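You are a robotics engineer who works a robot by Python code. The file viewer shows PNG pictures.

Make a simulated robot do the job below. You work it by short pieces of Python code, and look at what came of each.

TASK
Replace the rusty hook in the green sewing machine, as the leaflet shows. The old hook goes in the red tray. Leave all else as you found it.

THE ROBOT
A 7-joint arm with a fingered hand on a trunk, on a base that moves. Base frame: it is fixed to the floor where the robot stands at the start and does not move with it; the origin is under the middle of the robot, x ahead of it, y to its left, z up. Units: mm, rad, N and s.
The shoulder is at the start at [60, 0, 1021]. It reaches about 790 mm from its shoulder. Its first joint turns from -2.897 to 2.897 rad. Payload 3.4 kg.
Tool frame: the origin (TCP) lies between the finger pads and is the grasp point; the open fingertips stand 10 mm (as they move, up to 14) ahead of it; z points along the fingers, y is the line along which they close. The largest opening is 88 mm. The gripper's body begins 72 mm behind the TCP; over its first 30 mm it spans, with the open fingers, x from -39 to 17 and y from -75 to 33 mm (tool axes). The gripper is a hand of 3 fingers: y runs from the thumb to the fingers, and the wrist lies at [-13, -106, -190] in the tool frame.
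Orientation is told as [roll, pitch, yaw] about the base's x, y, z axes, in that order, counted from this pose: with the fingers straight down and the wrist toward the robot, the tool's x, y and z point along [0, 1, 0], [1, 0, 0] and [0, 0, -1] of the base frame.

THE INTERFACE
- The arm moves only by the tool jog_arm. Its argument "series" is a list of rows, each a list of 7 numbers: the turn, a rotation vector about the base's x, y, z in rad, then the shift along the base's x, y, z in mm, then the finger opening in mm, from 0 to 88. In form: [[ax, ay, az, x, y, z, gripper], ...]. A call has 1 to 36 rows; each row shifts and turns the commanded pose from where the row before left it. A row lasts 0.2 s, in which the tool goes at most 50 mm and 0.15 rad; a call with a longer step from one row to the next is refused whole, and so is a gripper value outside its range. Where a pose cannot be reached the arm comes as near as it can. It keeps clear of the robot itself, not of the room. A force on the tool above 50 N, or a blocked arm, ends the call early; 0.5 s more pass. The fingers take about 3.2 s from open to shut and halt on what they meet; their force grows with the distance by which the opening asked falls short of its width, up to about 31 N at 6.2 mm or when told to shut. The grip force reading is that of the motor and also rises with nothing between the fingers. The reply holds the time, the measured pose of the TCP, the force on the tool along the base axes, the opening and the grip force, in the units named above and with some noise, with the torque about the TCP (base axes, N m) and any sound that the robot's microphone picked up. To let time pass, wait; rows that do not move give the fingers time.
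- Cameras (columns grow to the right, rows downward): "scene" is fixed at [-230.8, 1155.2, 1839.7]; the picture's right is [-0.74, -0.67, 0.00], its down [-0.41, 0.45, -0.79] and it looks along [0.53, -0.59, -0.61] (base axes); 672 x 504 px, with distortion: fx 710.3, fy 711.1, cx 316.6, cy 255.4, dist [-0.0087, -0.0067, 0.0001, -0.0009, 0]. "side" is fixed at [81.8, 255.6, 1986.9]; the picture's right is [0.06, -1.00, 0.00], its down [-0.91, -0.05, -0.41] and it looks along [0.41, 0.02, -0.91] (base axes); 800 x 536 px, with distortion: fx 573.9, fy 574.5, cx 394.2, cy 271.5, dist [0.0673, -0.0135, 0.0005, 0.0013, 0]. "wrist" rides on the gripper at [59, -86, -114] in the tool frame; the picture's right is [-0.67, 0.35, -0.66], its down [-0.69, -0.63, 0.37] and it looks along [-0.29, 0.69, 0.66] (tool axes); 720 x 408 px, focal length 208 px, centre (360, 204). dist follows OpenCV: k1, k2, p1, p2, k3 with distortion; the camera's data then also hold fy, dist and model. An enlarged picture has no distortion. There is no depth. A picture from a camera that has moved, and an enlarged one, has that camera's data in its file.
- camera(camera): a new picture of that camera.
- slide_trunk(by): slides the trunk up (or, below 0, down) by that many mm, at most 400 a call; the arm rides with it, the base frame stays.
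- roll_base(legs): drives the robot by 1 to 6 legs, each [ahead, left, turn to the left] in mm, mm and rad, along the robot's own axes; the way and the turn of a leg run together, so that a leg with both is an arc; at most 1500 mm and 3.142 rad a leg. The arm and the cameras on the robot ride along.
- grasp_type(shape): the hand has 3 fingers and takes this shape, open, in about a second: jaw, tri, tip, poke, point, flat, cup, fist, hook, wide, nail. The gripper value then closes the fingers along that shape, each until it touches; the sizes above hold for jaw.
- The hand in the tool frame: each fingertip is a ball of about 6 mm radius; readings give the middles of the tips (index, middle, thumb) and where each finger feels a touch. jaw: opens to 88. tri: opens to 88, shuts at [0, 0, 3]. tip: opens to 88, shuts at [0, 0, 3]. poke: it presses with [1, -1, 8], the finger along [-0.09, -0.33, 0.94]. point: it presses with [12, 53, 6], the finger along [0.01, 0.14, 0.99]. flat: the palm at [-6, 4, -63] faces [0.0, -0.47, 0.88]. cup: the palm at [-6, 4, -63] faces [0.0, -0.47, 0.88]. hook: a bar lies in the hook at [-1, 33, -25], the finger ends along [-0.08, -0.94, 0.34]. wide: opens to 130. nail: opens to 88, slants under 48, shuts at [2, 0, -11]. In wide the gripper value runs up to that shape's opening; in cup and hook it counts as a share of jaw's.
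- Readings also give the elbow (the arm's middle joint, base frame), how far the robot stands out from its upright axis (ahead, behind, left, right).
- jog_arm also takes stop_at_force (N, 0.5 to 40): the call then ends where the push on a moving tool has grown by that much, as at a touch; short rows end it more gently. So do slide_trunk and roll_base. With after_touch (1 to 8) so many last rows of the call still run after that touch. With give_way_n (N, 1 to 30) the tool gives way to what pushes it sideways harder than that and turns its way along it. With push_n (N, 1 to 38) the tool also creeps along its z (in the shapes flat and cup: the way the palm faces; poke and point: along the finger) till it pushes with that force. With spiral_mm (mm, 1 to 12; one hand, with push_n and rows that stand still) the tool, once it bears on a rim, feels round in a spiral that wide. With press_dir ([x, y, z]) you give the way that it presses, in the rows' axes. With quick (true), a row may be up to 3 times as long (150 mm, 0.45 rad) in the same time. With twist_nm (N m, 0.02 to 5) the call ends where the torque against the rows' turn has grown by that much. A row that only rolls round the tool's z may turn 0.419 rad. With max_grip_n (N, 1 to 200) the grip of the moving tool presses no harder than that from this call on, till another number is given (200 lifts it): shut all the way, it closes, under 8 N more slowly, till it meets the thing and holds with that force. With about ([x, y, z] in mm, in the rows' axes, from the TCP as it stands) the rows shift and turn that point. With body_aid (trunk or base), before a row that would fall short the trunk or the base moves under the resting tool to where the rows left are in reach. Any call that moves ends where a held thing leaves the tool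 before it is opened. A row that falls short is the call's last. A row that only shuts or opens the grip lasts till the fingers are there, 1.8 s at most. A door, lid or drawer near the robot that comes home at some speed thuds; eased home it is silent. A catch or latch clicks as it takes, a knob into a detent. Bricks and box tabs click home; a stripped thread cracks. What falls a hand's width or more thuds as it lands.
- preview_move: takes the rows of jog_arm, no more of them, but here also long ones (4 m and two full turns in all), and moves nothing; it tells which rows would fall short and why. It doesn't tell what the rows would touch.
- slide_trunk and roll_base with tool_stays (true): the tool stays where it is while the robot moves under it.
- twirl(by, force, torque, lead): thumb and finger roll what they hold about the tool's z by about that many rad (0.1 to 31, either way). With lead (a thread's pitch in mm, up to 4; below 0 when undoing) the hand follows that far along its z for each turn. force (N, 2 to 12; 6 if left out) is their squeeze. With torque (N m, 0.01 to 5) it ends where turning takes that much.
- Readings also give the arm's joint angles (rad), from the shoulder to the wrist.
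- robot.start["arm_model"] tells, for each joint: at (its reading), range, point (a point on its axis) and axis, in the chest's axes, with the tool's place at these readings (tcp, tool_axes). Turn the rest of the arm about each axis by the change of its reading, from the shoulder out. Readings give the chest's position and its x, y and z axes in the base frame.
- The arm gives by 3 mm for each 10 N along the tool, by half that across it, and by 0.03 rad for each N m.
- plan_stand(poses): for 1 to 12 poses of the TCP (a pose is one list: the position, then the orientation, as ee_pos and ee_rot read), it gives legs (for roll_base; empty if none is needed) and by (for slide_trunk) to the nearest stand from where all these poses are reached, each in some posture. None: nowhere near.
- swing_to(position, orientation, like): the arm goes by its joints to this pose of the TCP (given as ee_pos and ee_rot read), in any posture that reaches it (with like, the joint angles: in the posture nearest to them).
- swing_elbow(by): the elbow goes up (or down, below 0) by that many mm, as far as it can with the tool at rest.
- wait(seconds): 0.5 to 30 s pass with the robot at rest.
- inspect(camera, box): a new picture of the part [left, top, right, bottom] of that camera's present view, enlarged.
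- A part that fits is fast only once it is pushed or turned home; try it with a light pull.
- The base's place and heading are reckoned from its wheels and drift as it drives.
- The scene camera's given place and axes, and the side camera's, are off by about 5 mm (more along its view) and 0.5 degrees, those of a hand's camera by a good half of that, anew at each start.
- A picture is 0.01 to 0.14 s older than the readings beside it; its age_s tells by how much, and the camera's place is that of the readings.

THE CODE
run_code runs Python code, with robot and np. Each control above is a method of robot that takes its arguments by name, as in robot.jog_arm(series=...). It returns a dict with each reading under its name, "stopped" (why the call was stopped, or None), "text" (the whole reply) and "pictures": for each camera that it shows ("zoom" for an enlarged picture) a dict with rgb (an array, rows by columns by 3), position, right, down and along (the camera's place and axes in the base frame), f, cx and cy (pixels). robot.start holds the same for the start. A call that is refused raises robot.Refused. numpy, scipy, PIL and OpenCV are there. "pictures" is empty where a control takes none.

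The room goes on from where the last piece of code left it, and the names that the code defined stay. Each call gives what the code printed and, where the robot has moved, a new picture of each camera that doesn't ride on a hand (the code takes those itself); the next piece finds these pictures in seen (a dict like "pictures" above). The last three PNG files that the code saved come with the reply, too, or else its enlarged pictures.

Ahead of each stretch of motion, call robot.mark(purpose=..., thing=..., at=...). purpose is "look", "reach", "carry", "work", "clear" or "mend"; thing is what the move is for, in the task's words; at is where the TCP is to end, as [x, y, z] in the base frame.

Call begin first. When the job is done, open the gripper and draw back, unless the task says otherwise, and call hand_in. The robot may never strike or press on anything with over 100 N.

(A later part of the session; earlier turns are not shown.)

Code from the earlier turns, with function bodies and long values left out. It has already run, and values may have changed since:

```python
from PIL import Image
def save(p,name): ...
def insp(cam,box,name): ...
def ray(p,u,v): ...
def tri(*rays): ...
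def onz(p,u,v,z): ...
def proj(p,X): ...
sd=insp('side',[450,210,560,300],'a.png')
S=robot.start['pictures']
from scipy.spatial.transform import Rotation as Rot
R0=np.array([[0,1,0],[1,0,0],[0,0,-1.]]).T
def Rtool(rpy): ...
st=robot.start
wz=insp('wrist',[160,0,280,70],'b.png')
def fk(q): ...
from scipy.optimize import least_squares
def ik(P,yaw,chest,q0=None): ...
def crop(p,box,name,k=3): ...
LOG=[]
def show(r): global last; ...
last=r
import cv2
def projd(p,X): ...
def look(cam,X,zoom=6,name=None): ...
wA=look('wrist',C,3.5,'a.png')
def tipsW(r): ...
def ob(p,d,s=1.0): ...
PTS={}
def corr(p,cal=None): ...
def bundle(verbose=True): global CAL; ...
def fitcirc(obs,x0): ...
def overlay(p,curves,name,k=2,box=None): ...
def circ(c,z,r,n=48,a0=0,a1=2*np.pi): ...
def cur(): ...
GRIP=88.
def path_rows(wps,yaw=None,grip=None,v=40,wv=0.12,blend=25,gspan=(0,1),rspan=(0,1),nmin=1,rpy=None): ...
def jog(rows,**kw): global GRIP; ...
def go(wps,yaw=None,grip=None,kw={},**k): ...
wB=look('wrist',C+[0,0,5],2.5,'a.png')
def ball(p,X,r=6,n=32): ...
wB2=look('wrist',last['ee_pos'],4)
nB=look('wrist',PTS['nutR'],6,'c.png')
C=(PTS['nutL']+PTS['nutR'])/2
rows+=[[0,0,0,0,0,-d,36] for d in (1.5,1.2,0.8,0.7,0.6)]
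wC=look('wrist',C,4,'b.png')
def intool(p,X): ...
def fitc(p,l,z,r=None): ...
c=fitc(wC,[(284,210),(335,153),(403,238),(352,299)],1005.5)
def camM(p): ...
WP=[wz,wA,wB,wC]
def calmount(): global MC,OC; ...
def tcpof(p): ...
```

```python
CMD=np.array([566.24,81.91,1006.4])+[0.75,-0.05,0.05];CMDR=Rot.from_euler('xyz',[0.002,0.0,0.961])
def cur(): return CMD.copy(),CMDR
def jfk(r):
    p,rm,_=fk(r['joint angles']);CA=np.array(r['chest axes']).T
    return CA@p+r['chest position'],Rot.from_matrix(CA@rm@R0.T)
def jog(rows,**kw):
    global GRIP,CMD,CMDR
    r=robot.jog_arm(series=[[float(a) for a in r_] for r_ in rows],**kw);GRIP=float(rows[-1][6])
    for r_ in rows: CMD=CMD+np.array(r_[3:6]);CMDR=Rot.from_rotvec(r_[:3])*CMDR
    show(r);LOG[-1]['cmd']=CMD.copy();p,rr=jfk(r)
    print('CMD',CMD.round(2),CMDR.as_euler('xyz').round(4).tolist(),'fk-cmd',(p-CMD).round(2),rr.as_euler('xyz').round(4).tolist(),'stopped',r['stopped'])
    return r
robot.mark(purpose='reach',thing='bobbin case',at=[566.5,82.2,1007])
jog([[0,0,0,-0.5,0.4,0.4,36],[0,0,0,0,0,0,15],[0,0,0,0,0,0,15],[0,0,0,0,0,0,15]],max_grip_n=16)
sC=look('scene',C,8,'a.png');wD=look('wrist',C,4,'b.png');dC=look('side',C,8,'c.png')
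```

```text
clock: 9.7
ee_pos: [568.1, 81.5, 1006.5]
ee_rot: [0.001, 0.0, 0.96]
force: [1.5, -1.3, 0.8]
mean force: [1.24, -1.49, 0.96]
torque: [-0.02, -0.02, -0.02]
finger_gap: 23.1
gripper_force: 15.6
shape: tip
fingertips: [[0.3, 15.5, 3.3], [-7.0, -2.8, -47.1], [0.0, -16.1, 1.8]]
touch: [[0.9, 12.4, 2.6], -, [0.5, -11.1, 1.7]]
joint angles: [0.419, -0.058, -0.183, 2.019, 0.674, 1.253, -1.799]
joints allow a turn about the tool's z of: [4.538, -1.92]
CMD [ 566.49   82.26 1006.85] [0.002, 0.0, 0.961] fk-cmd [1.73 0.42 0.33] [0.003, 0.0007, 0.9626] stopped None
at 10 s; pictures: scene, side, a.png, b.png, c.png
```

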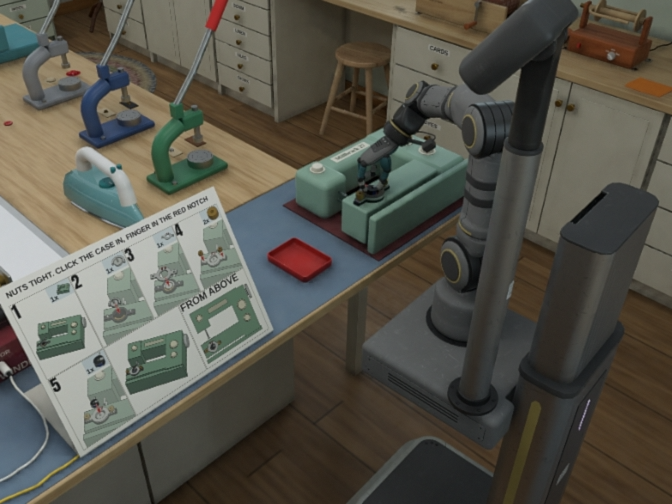

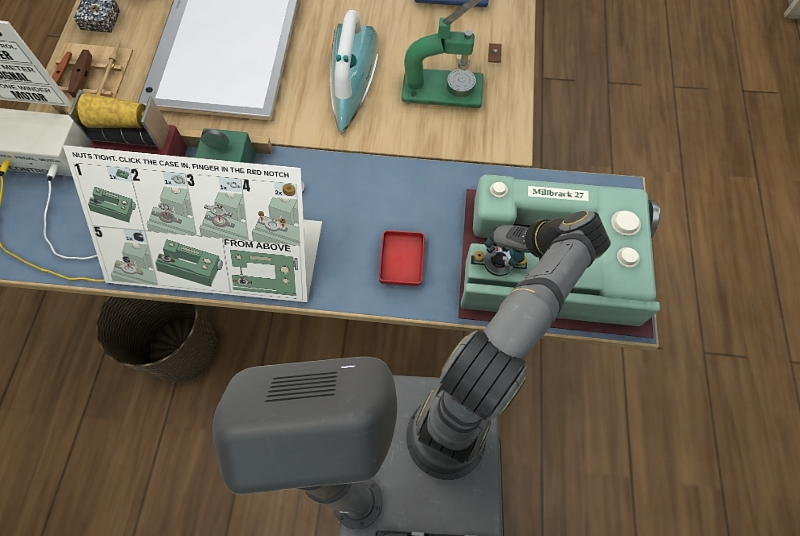

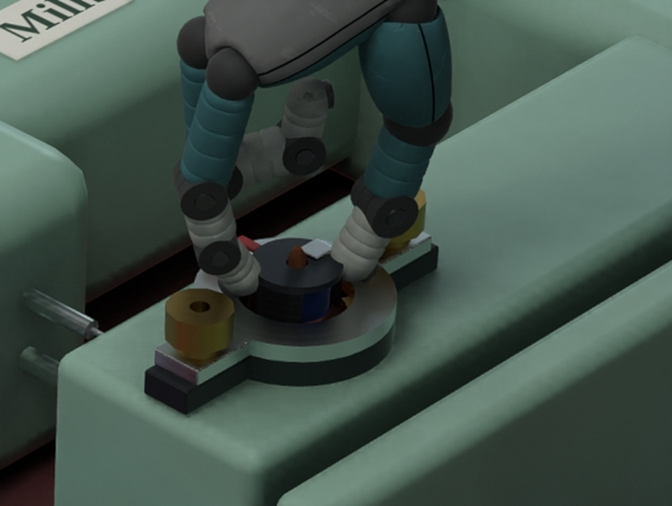

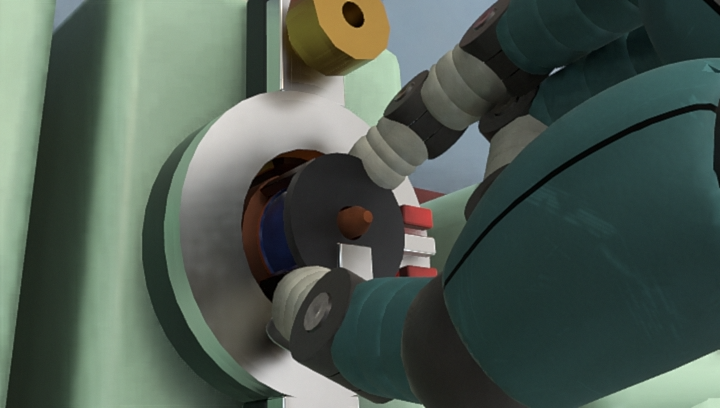

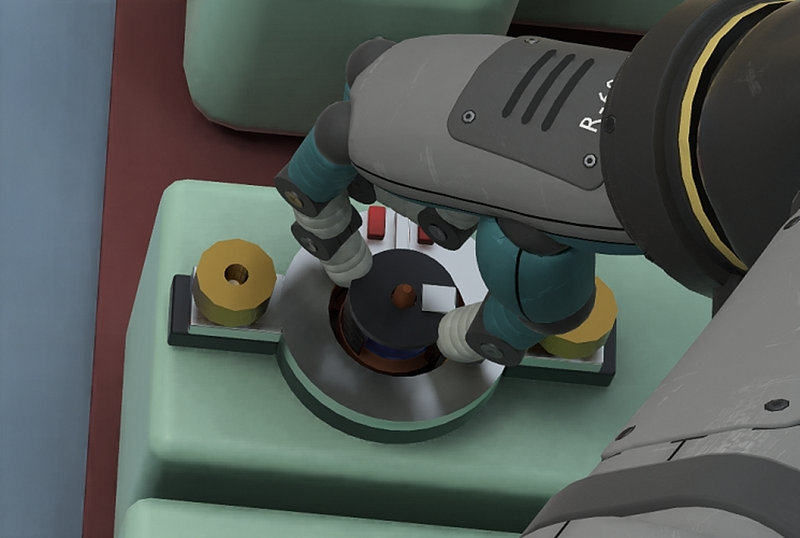

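```python
CASE_GRASP=CMD.copy()
robot.mark(purpose='work',thing='bobbin case',at=[566.5,82.3,1035])
jog([[0,0,0,0,0,d,15] for d in (1,1.5,1.5,2,3,5,7,7)],stop_at_force=25)
sC=look('scene',C,8,'a.png');wE=look('wrist',C+[0,0,10],3.5,'b.png');dC=look('side',C,8,'c.png')
```

```text
clock: 12.9
ee_pos: [568.1, 82.6, 1035.1]
ee_rot: [0.002, -0.001, 0.962]
force: [0.0, 0.2, -1.1]
torque: [0.02, -0.02, 0.0]
finger_gap: 19.7
gripper_force: 16.1
shape: tip
fingertips: [[-0.3, 16.1, 2.7], [-7.1, -2.2, -49.0], [0.0, -16.1, 1.8]]
touch: [[-0.6, 12.6, 2.6], -, [-1.1, -12.0, 2.5]]
joint angles: [0.415, -0.08, -0.182, 1.95, 0.654, 1.321, -1.735]
joints allow a turn about the tool's z of: [4.014, -1.745]
heard: pop
CMD [ 566.49   82.26 1034.85] [0.002, 0.0, 0.961] fk-cmd [2.53 0.72 0.24] [0.0036, 0.001, 0.9624] stopped None
at 13 s; pictures: scene, side, a.png, b.png, c.png
```

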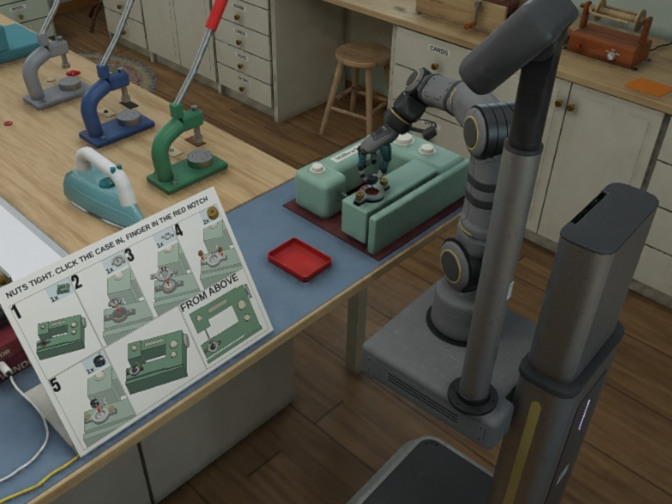

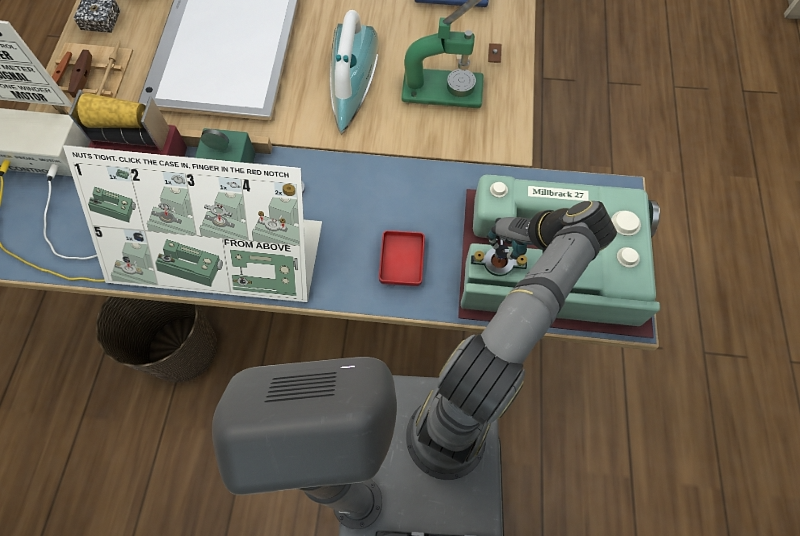

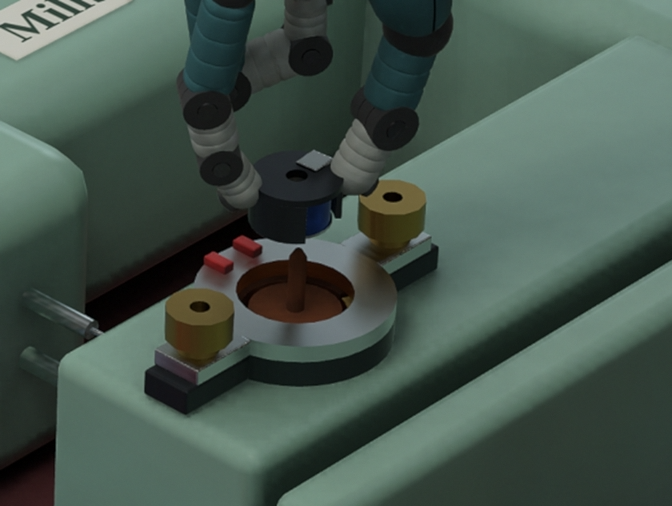

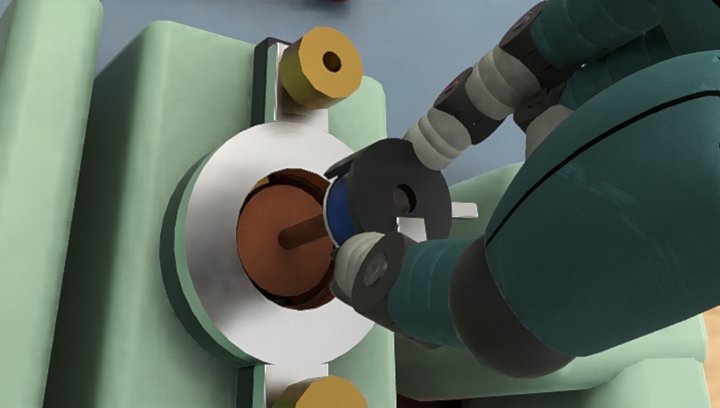

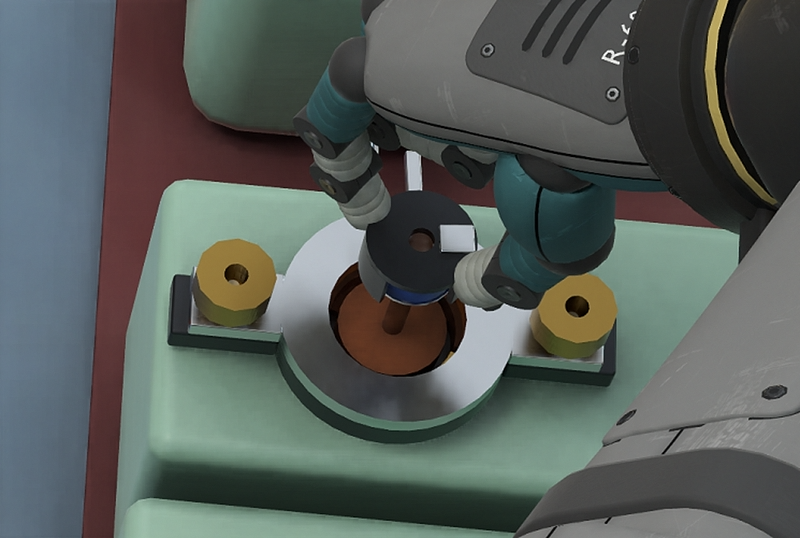

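```python
sE,dE=sC,dC
print(proj(corr(wE),PTS['nutL']))
ob(wE,dict(nutL=(331.5,62)),1.5)
X,e=tri(ray(corr(sE),296,175),ray(corr(dE),421.5,240),ray(corr(wE),404,198));print('hole',X,e,tcpof(wE)[0],jfk(last)[0])
print('top',fitcirc([(wE,[(347,185),(392,138),(451,210)]),(dE,[(366,240),(421,190),(421,290)]),(sE,[(296,150.5),(296,201),(249,175)])],[567,82,1033,13]))
print('finger',tri(ray(corr(dE),413,152),ray(corr(wE),477.5,210.5)))
print('latch',tri(ray(corr(dE),458,237.5),ray(corr(sE),314,159)))
print('post',tri(ray(corr(sC),299,251),ray(corr(wC),368,216.5),ray(corr(wA),339,196)))
dM=look('side',[620,-20,984],3.2,'a.png');sM=look('scene',[620,-20,984],3.5,'b.png')
S['side']['cam']='side';S['scene']['cam']='scene'
print([onz(corr(sd),u,v,983.7) for u,v in [(210,208),(790,262),(195,400),(790,455)]])
```

```text
[334.572  65.312]
hole [ 567.672   83.471 1033.568] [0.5006321660250246, 0.4750693047490276, 0.6461002288773957] [ 567.682   82.503 1034.566] [ 569.019   82.985 1035.093]
top (array([ 567.45,   82.81, 1033.27,   13.22]), np.float64(0.97))
finger (array([ 593.038,   83.905, 1028.376]), [0.43201773968135226, 0.4320177396813423])
latch (array([ 568.643,   74.806, 1034.568]), [0.22579564471927122, 0.22579564471907598])
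post (array([ 566.606,   82.716, 1009.994]), [0.4529845583280606, 0.28876470686769523, 0.30503227350578077])
[array([603.151, 131.61 , 983.7  ]), array([594.266, -57.335, 983.7  ]), array([533.785, 136.307, 983.7  ]), array([525.543, -52.68 , 983.7  ])]
at 13 s; pictures: a.png, b.png
```

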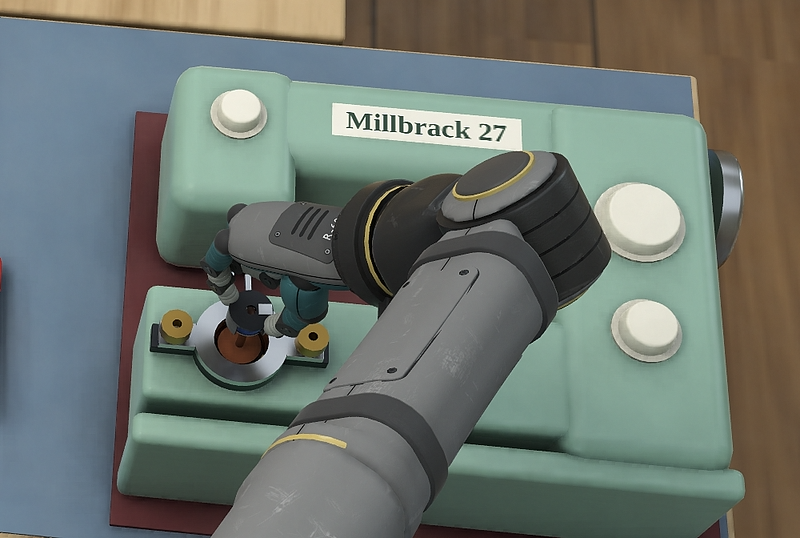

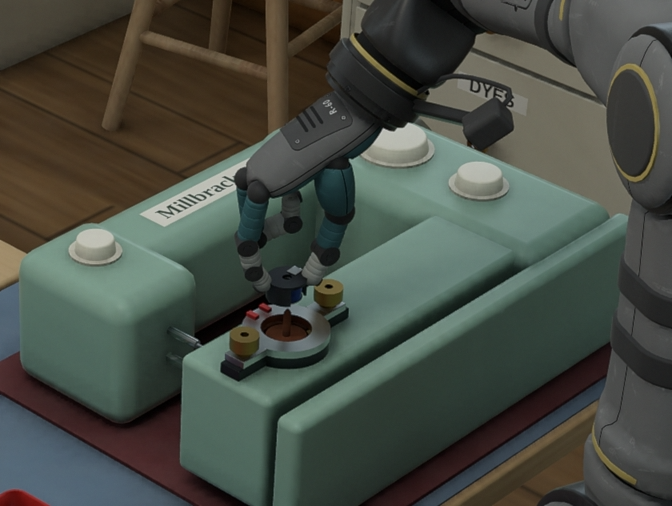

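```python
CMD=np.array([567.9,82.4,1034.8])
robot.mark(purpose='carry',thing='bobbin case',at=[555,-68,998.3])
rows=path_rows([[555,-68,1035],[555,-68,1003]],55,15,v=35,blend=18)
rows+=[[0,0,0,0,0,-d,15] for d in (2.5,1.4,0.8,0,0,0)]
jog(rows)
K=np.array([555,-68,992.])
sC=look('scene',K,8,'a.png');wF=look('wrist',K,3.5,'b.png')
```

```text
clock: 15.6
ee_pos: [555.1, -69.8, 998.0]
ee_rot: [0.002, -0.001, 0.962]
force: [0.0, -0.7, 2.8]
mean force: [-0.07, -0.37, 1.49]
torque: [0.02, -0.01, 0.02]
finger_gap: 19.6
gripper_force: 16.3
shape: tip
fingertips: [[-0.3, 16.1, 2.7], [-7.1, -2.2, -49.0], [0.0, -16.1, 1.8]]
touch: [[-0.3, 13.0, 3.4], -, [-1.3, -11.8, 2.5]]
joint angles: [0.642, 0.325, -0.349, 1.6, 0.703, 1.531, -2.08]
joints allow a turn about the tool's z of: [4.538, -1.396]
CMD [555.  -68.  998.3] [0.0, 0.0, 0.9599] fk-cmd [ 0.36 -0.56  0.61] [0.0037, 0.0006, 0.9622] stopped None
at 16 s; pictures: scene, side, a.png, b.png
```

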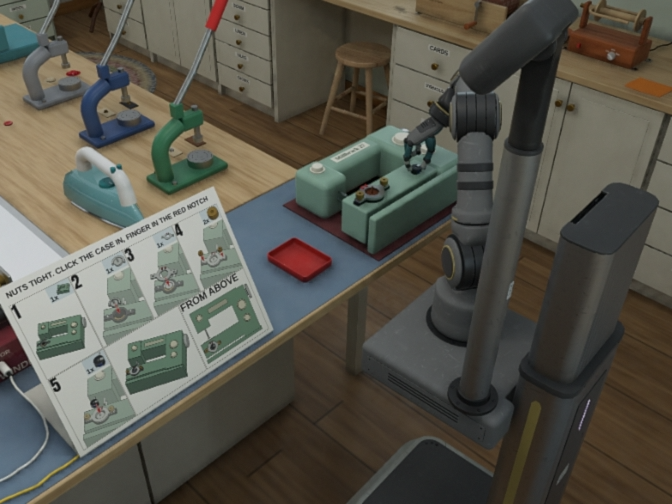

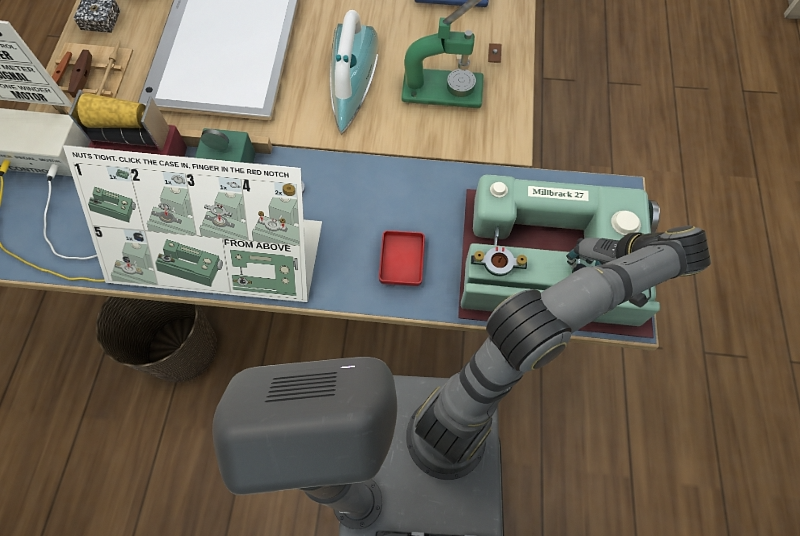

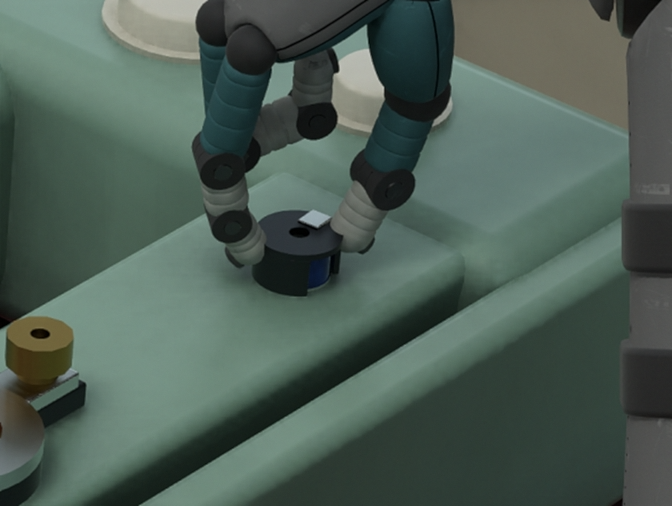

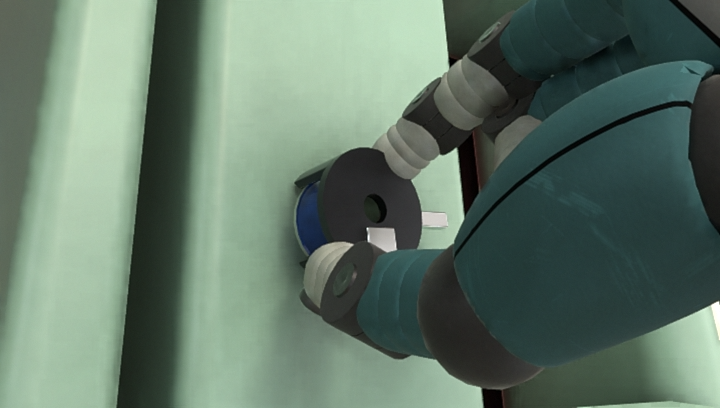

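```python
robot.mark(purpose='clear',thing='bobbin case',at=[555,-68,1025])
jog([[0,0,0,0,0,0,33],[0,0,0,0,0,0,33]])
wG=look('wrist',K,3.5,'c.png');CASE_PARK=CMD.copy();CASE_PARK_FK=jfk(last)
NR=PTS['nutR'].copy();NL=PTS['nutL'].copy()
robot.mark(purpose='reach',thing='right nut',at=[NR[0],NR[1],1008.5])
go([[555,-68,1036],[NR[0],NR[1],1036],[NR[0],NR[1],1023]],50,33,v=32,blend=16)
wH=look('wrist',NR+[0,0,3],4,'b.png');sC=look('scene',[560,10,1000],5,'a.png')
```

```text
clock: 17.7
ee_pos: [555.3, -69.2, 998.7]
ee_rot: [0.002, -0.001, 0.962]
force: [0.1, -0.8, 0.2]
mean force: [0.1, -0.14, 0.73]
torque: [-0.01, 0.0, -0.01]
finger_gap: 32.1
gripper_force: 0.0
shape: tip
fingertips: [[-0.4, 22.3, 3.1], [-7.0, -2.8, -39.6], [-1.2, -23.4, 1.6]]
joint angles: [0.641, 0.325, -0.349, 1.602, 0.703, 1.529, -2.08]
joints allow a turn about the tool's z of: [4.538, -1.396]
CMD [555.  -68.  998.3] [0.0, 0.0, 0.9599] fk-cmd [ 0.57 -0.23 -0.08] [0.0043, 0.0008, 0.9619] stopped None
clock: 19.7
ee_pos: [563.5, 42.3, 1022.5]
ee_rot: [-0.006, -0.005, 0.877]
force: [-0.3, -0.1, 0.0]
torque: [0.02, -0.03, 0.03]
finger_gap: 32.1
gripper_force: 0.0
shape: tip
fingertips: [[-0.4, 22.3, 3.1], [-7.0, -2.8, -39.6], [-1.2, -23.4, 1.6]]
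joint angles: [0.466, -0.037, -0.25, 1.946, 0.668, 1.304, -1.791]
joints allow a turn about the tool's z of: [4.363, -1.745]
CMD [ 564.79   42.71 1023.  ] [0.0, 0.0, 0.8727] fk-cmd [-1.89  0.09 -0.2 ] [-0.0046, -0.0036, 0.8737] stopped None
at 20 s; pictures: scene, side, c.png, b.png, a.png
```

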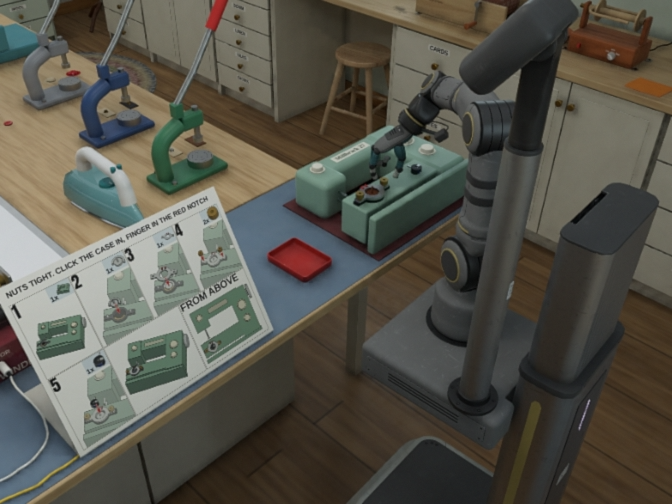

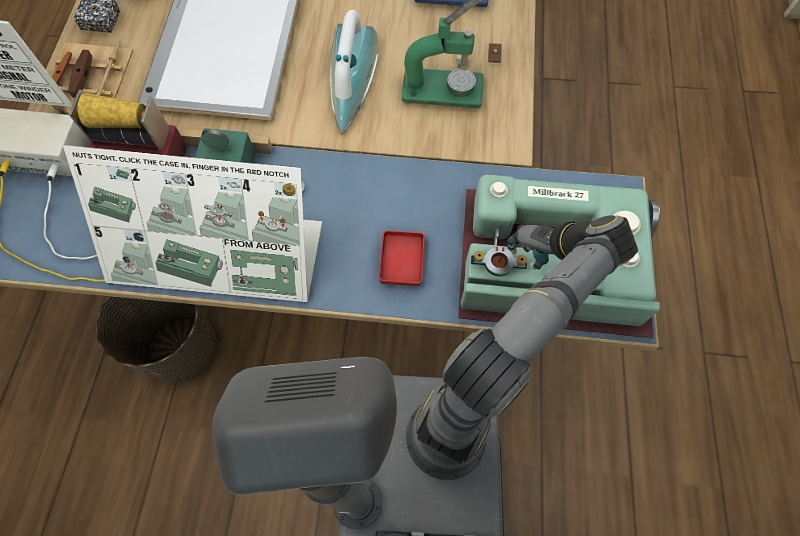

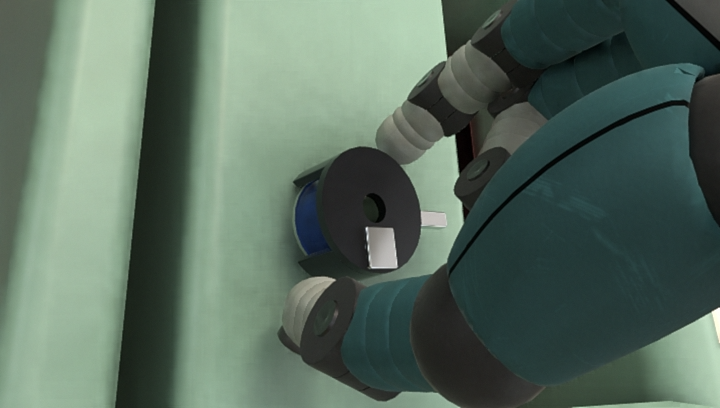

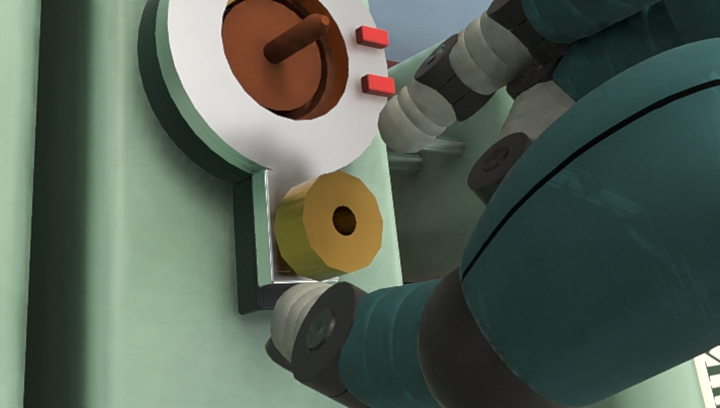

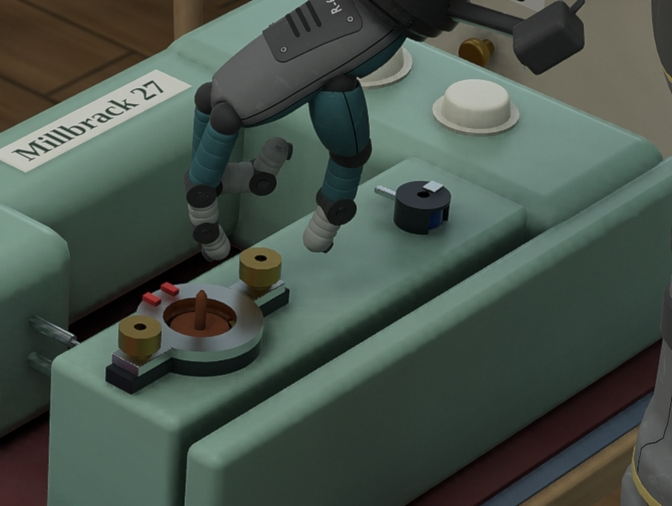

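```python
ob(wH,dict(nutR=(344,220),redL=(373,36),redR=(380,84)),1.5)
bundle(False)
WP+= [wD,wE,wF,wG,wH];calmount()
def est(p,r=None):
    r=last if r is None else r
    Pc,Rc=tcpof(p);Pj,Rj=jfk(r)
    Rm=Rot.concatenate([Rot.from_matrix(Rc@R0.T),Rot.from_euler('xyz',r['ee_rot']),Rot.from_rotvec([-.0013,-.0013,0])*Rj]).mean()
    return (Pc+np.array(r['ee_pos'])+(Pj-[0.4,0.8,0.3]))/3,Rm
def wcam(p,P,Rm):
    q=dict(p);Rt=Rm.as_matrix()@R0;M=Rt@MC;q['position']=P+Rt@OC;q['right'],q['down'],q['along']=M.T;return q
def locate(p,d):
    # TCP pose from readings + landmarks
    P,Rm=est(p)
    def res(x):
        q=corr(wcam(p,P+x[:3],Rot.from_rotvec(x[3:])*Rm))
        return np.r_[x[:3]/0.4,x[3:]/0.001,np.concatenate([(proj(q,PTS[n])-uv)/1.2 for n,uv in d.items()])]
    s=least_squares(res,np.zeros(6),x_scale=[1,1,1,.001,.001,.001]);print('est',P,'corr',s.x[:3],'res',np.abs(s.fun[6:]).max().round(1))
    return P+s.x[:3],Rot.from_rotvec(s.x[3:])*Rm
NR=PTS['nutR'].copy();NL=PTS['nutL'].copy();print(NR,NL)
CMD,CMDR=locate(wH,dict(nutR=(344,220),redL=(373,36),redR=(380,84)))
go([[NR[0],NR[1],1008.3]],50,28,v=8)
wI=look('wrist',NR,4,'b.png');sC=look('scene',NR,8,'a.png');dC=look('side',NR,8,'c.png')
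print(est(wI)[0],{n:proj(corr(wI),PTS[n]) for n in ('nutR','redR')})
```

```text
cal/sig [ 0.  -0.2 -0.4 -0.2  0.9 -0.2 -0.1 -0.3 -0.4  0.5 -0.1 -0.  -0.4 -0.4  1.5  0.   0.2 -0.   0.4  0.1 -0.2]
rms 0.5782524836570483 []
[ 564.828   42.625 1009.55 ] [ 568.961  122.549 1008.969]
est [ 562.893   42.329 1021.922] corr [ 0.152 -0.261  0.164] res 1.0
clock: 20.9
ee_pos: [565.7, 44.5, 1009.0]
ee_rot: [0.006, 0.003, 0.873]
force: [-0.4, -0.2, 0.8]
torque: [0.0, -0.01, 0.0]
finger_gap: 27.7
gripper_force: 0.0
shape: tip
fingertips: [[-0.3, 20.0, 3.8], [-7.8, -3.0, -38.8], [-0.5, -21.6, 1.9]]
joint angles: [0.459, -0.012, -0.244, 1.962, 0.674, 1.274, -1.801]
joints allow a turn about the tool's z of: [4.538, -1.745]
CMD [ 564.83   42.62 1008.3 ] [0.0, 0.0, 0.8727] fk-cmd [1.5  2.63 1.04] [0.0063, 0.0035, 0.8751] stopped None
[ 565.883   44.353 1009.135] {'nutR': array([360.872, 220.559]), 'redR': array([395.061,  75.599])}
at 21 s; pictures: scene, side, b.png, a.png, c.png
```

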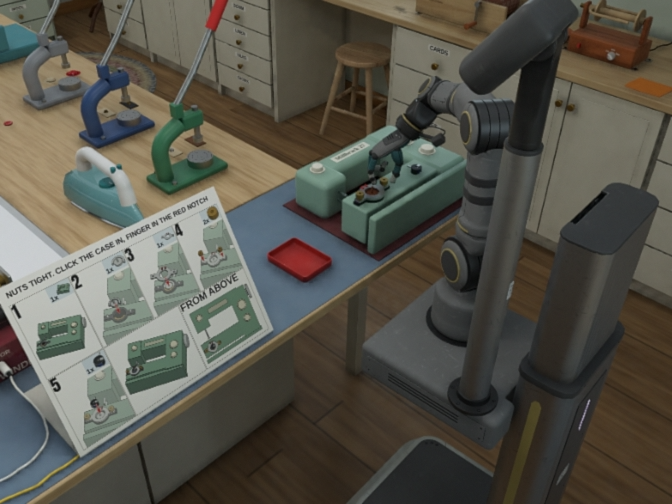

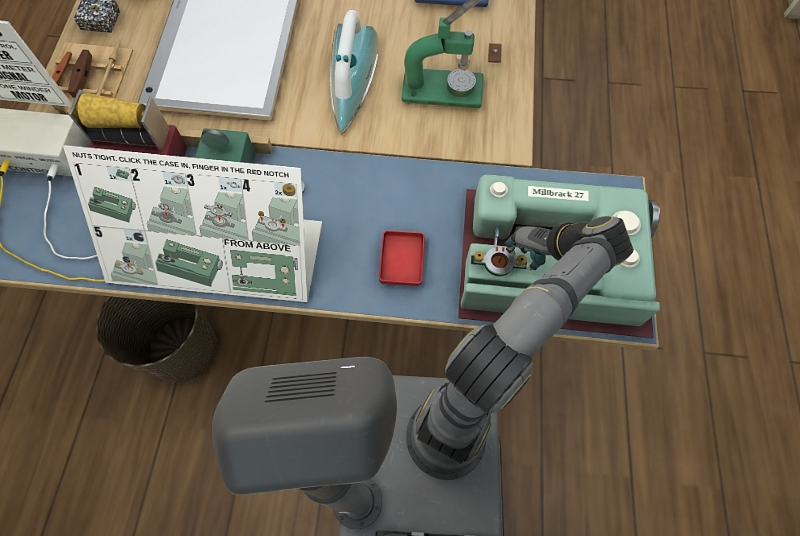

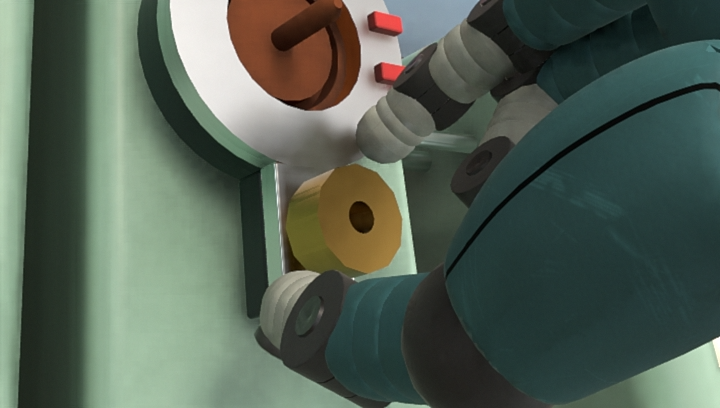

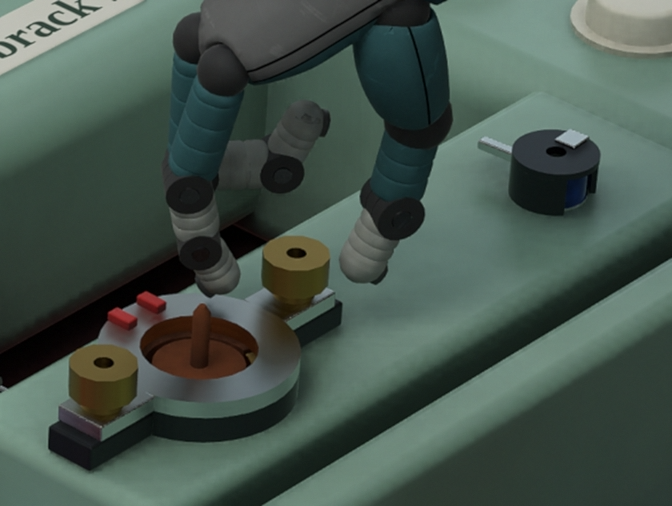

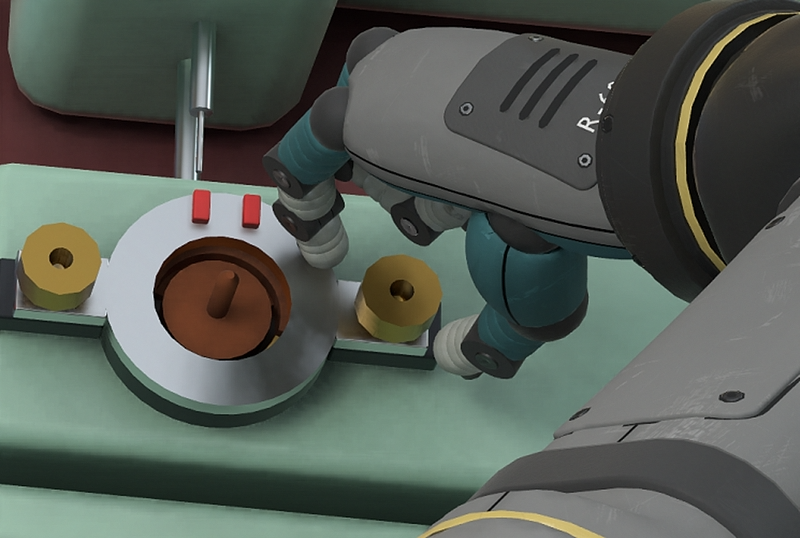

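```python
CMD,CMDR=locate(wI,dict(nutR=(361.5,216.5),redL=(385.5,22)))
d=np.array([564.7,43.1,1008.4])-CMD;print(d)
robot.mark(purpose='work',thing='right nut',at=[564.7,43.1,1014])
jog([[-0.003,-0.0015,0,*(0.85*d),23]])
r=show(robot.twirl(by=-6.28,force=8,lead=-1.25));print({k:v for k,v in r.items() if k not in st and k!='pictures'})
wJ=look('wrist',NR,4,'b.png');sJ=look('scene',NR,8,'a.png');dJ=look('side',NR,8,'c.png');print(est(wJ)[0])
```

```text
est [ 565.883   44.353 1009.135] corr [ 0.251 -0.753  0.05 ] res 1.5
[-1.435 -0.5   -0.784]
clock: 21.7
ee_pos: [565.1, 42.9, 1009.2]
ee_rot: [0.006, 0.003, 0.873]
force: [0.1, 0.2, 0.1]
torque: [-0.02, -0.01, 0.0]
finger_gap: 24.5
gripper_force: 0.1
shape: tip
fingertips: [[0.0, 16.9, 2.4], [-6.7, -3.2, -40.4], [-0.2, -17.0, 2.6]]
joint angles: [0.463, -0.009, -0.246, 1.958, 0.674, 1.276, -1.806]
joints allow a turn about the tool's z of: [4.538, -1.745]
CMD [ 564.92   43.17 1008.52] [0.0024, 0.0044, 0.8742] fk-cmd [ 1.27 -0.28  1.  ] [0.0038, 0.0037, 0.8742] stopped None
clock: 51.8
ee_pos: [564.6, 41.7, 1009.3]
ee_rot: [0.006, 0.009, 0.863]
force: [0.6, 0.7, -1.0]
mean force: [-0.25, 0.61, -0.68]
torque: [0.0, -0.01, -0.04]
finger_gap: 23.1
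gripper_force: 0.1
shape: tip
fingertips: [[0.2, 17.8, 4.4], [-5.9, -2.8, -42.0], [-0.4, -18.3, 1.8]]
joint angles: [0.147, -0.014, -0.559, 1.957, 0.665, 1.269, -1.787]
fingers rolled: -6.283
strokes: 3
{'mean force': [-0.25, 0.61, -0.68], 'fingers rolled': -6.283, 'strokes': 3}
[ 565.19    41.553 1009.7  ]
at 52 s; pictures: scene, side, b.png, a.png, c.png
```

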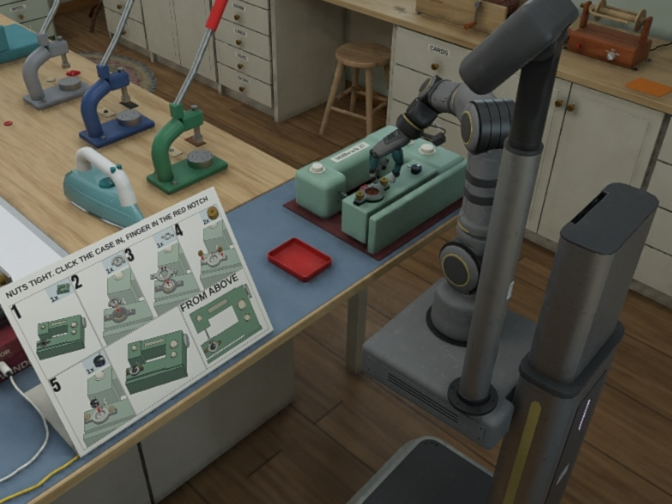

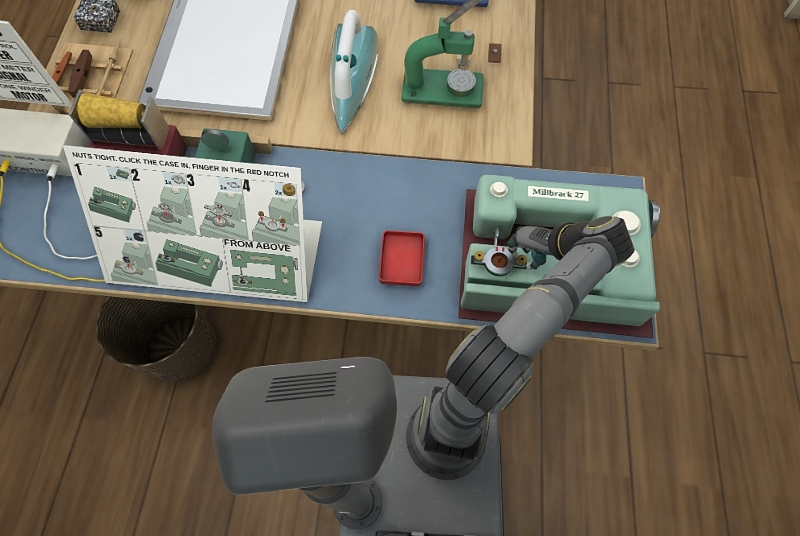

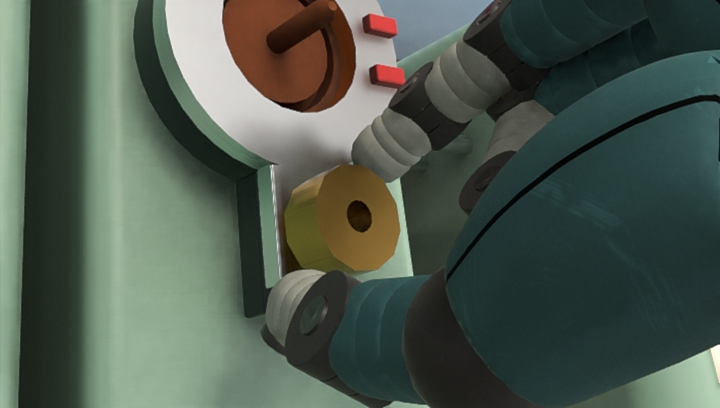

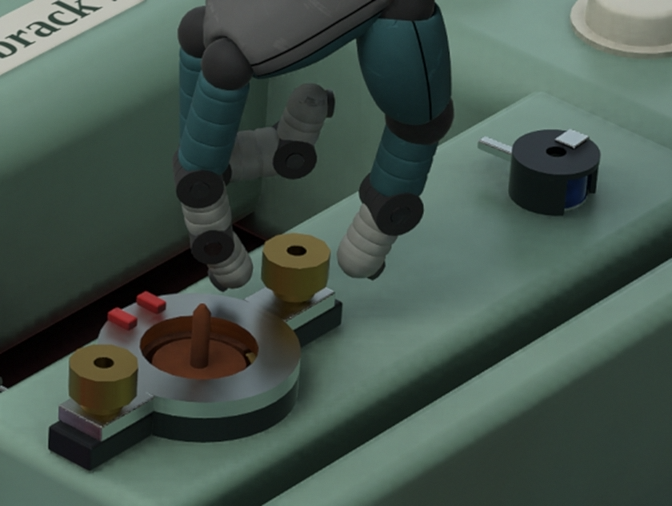

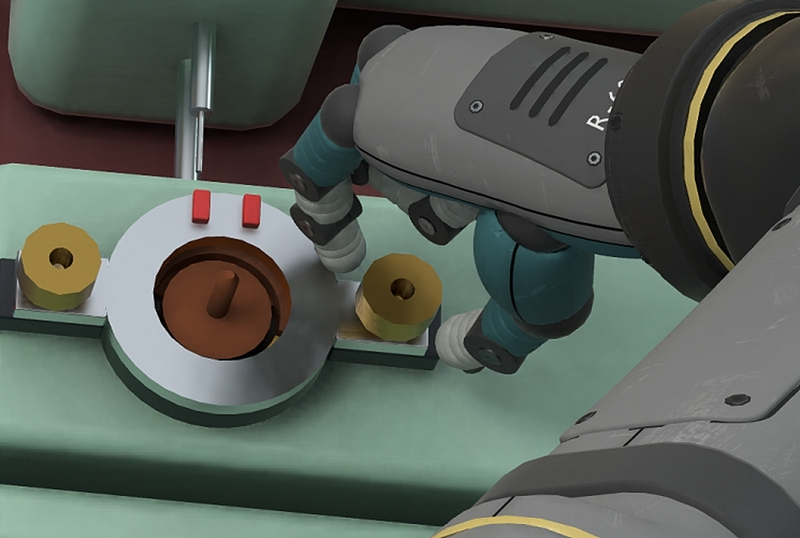

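```python
def shift(a,b,box,m=25):
    x0,y0,x1,y1=box;k=8
    A=cv2.resize(a['rgb'][y0:y1,x0:x1],None,fx=k,fy=k,interpolation=cv2.INTER_CUBIC);B=cv2.resize(b['rgb'][y0-m:y1+m,x0-m:x1+m],None,fx=k,fy=k,interpolation=cv2.INTER_CUBIC)
    rr=cv2.matchTemplate(B,A,cv2.TM_CCOEFF_NORMED);_,mx,_,l=cv2.minMaxLoc(rr);return np.array(l)/k-m,mx
s_,m_=shift(sC,sJ,(275,240,317,266),10);pv=proj(corr(sC),NR+[0,0,1])-proj(corr(sC),NR);print(s_,m_,pv,s_[1]/pv[1])
s_,m_=shift(dC,dJ,(366,252,440,320),10);pv=proj(corr(dC),NR+[0,0,1])-proj(corr(dC),NR);print(s_,m_,pv,s_[1]/pv[1])
im=np.hstack([sC['rgb'][220:340,240:360],sJ['rgb'][220:340,240:360]]);Image.fromarray(im).resize((1200,600),Image.BICUBIC).save('a.png')
im=np.hstack([dC['rgb'][240:360,340:460],dJ['rgb'][240:360,340:460]]);Image.fromarray(im).resize((1200,600),Image.BICUBIC).save('b.png')
sR0,dR0=sC,dC
```

```text
[ 0.25  -2.375] 0.996372640132904 [ 0.225 -3.067] 0.7743514065045531
[ 0.75  -1.125] 0.9642980098724365 [ 0.856 -1.837] 0.6125079867069697
at 52 s; pictures: a.png, b.png
```

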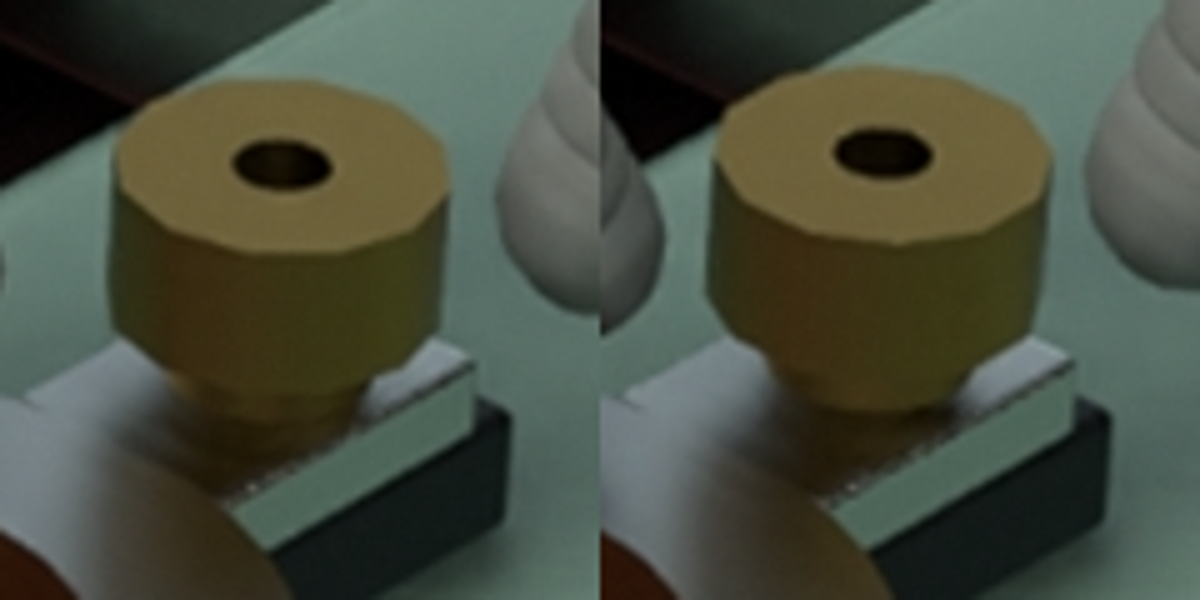

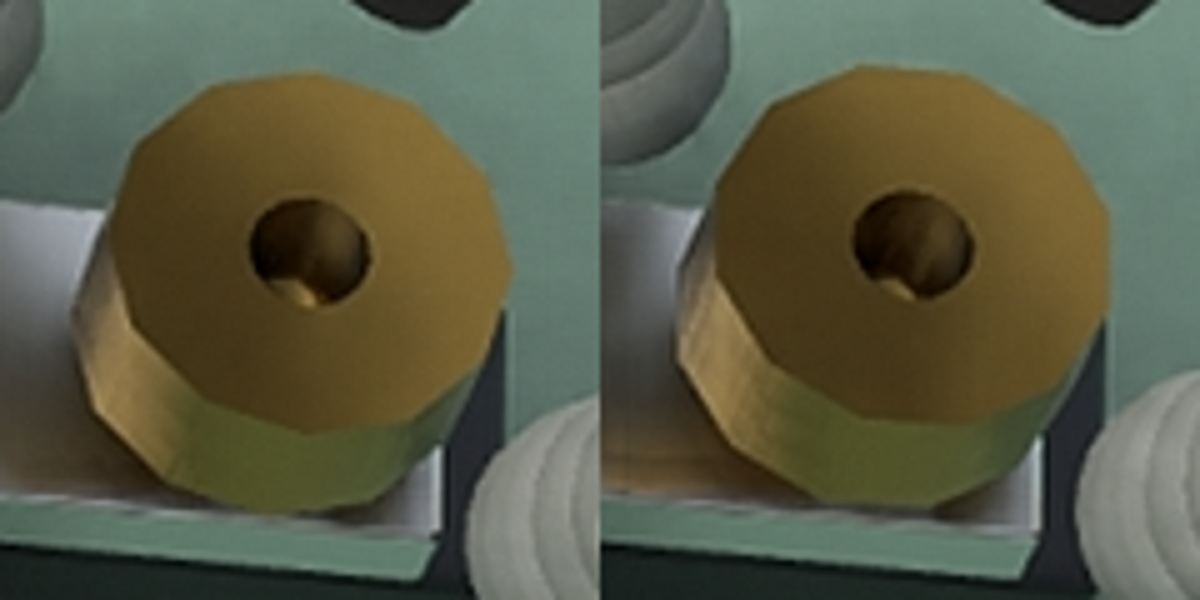

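```python
r=show(robot.twirl(by=-31,force=8,lead=-0.8));print(r['stopped'])
wJ=look('wrist',NR,4,'b.png');sJ=look('scene',NR,8,'a.png');dJ=look('side',NR,8,'c.png');print(est(wJ)[0])
print(shift(sR0,sJ,(275,240,317,266),50))
```

```text
clock: 105.9
ee_pos: [564.4, 43.5, 1016.6]
ee_rot: [-0.004, -0.003, 2.259]
force: [-0.1, -0.3, -0.6]
torque: [-0.02, 0.0, 0.02]
finger_gap: 11.1
gripper_force: 8.5
shape: tip
fingertips: [[-0.1, 12.2, 3.4], [-7.6, -2.5, -48.9], [-0.9, -14.0, 2.3]]
touch: [[0.5, 7.8, 4.3], -, [-1.0, -8.7, 2.5]]
joint angles: [0.094, 0.41, -0.511, 1.454, 0.382, 1.955, -2.857]
fingers rolled: -13.963
strokes: 5
stopped: it has come off its thread and is still held
it has come off its thread and is still held
[ 564.458   43.295 1016.302]
(array([ 1.75, 35.5 ]), 0.47918811440467834)
at 106 s; pictures: scene, side, b.png, a.png, c.png
```

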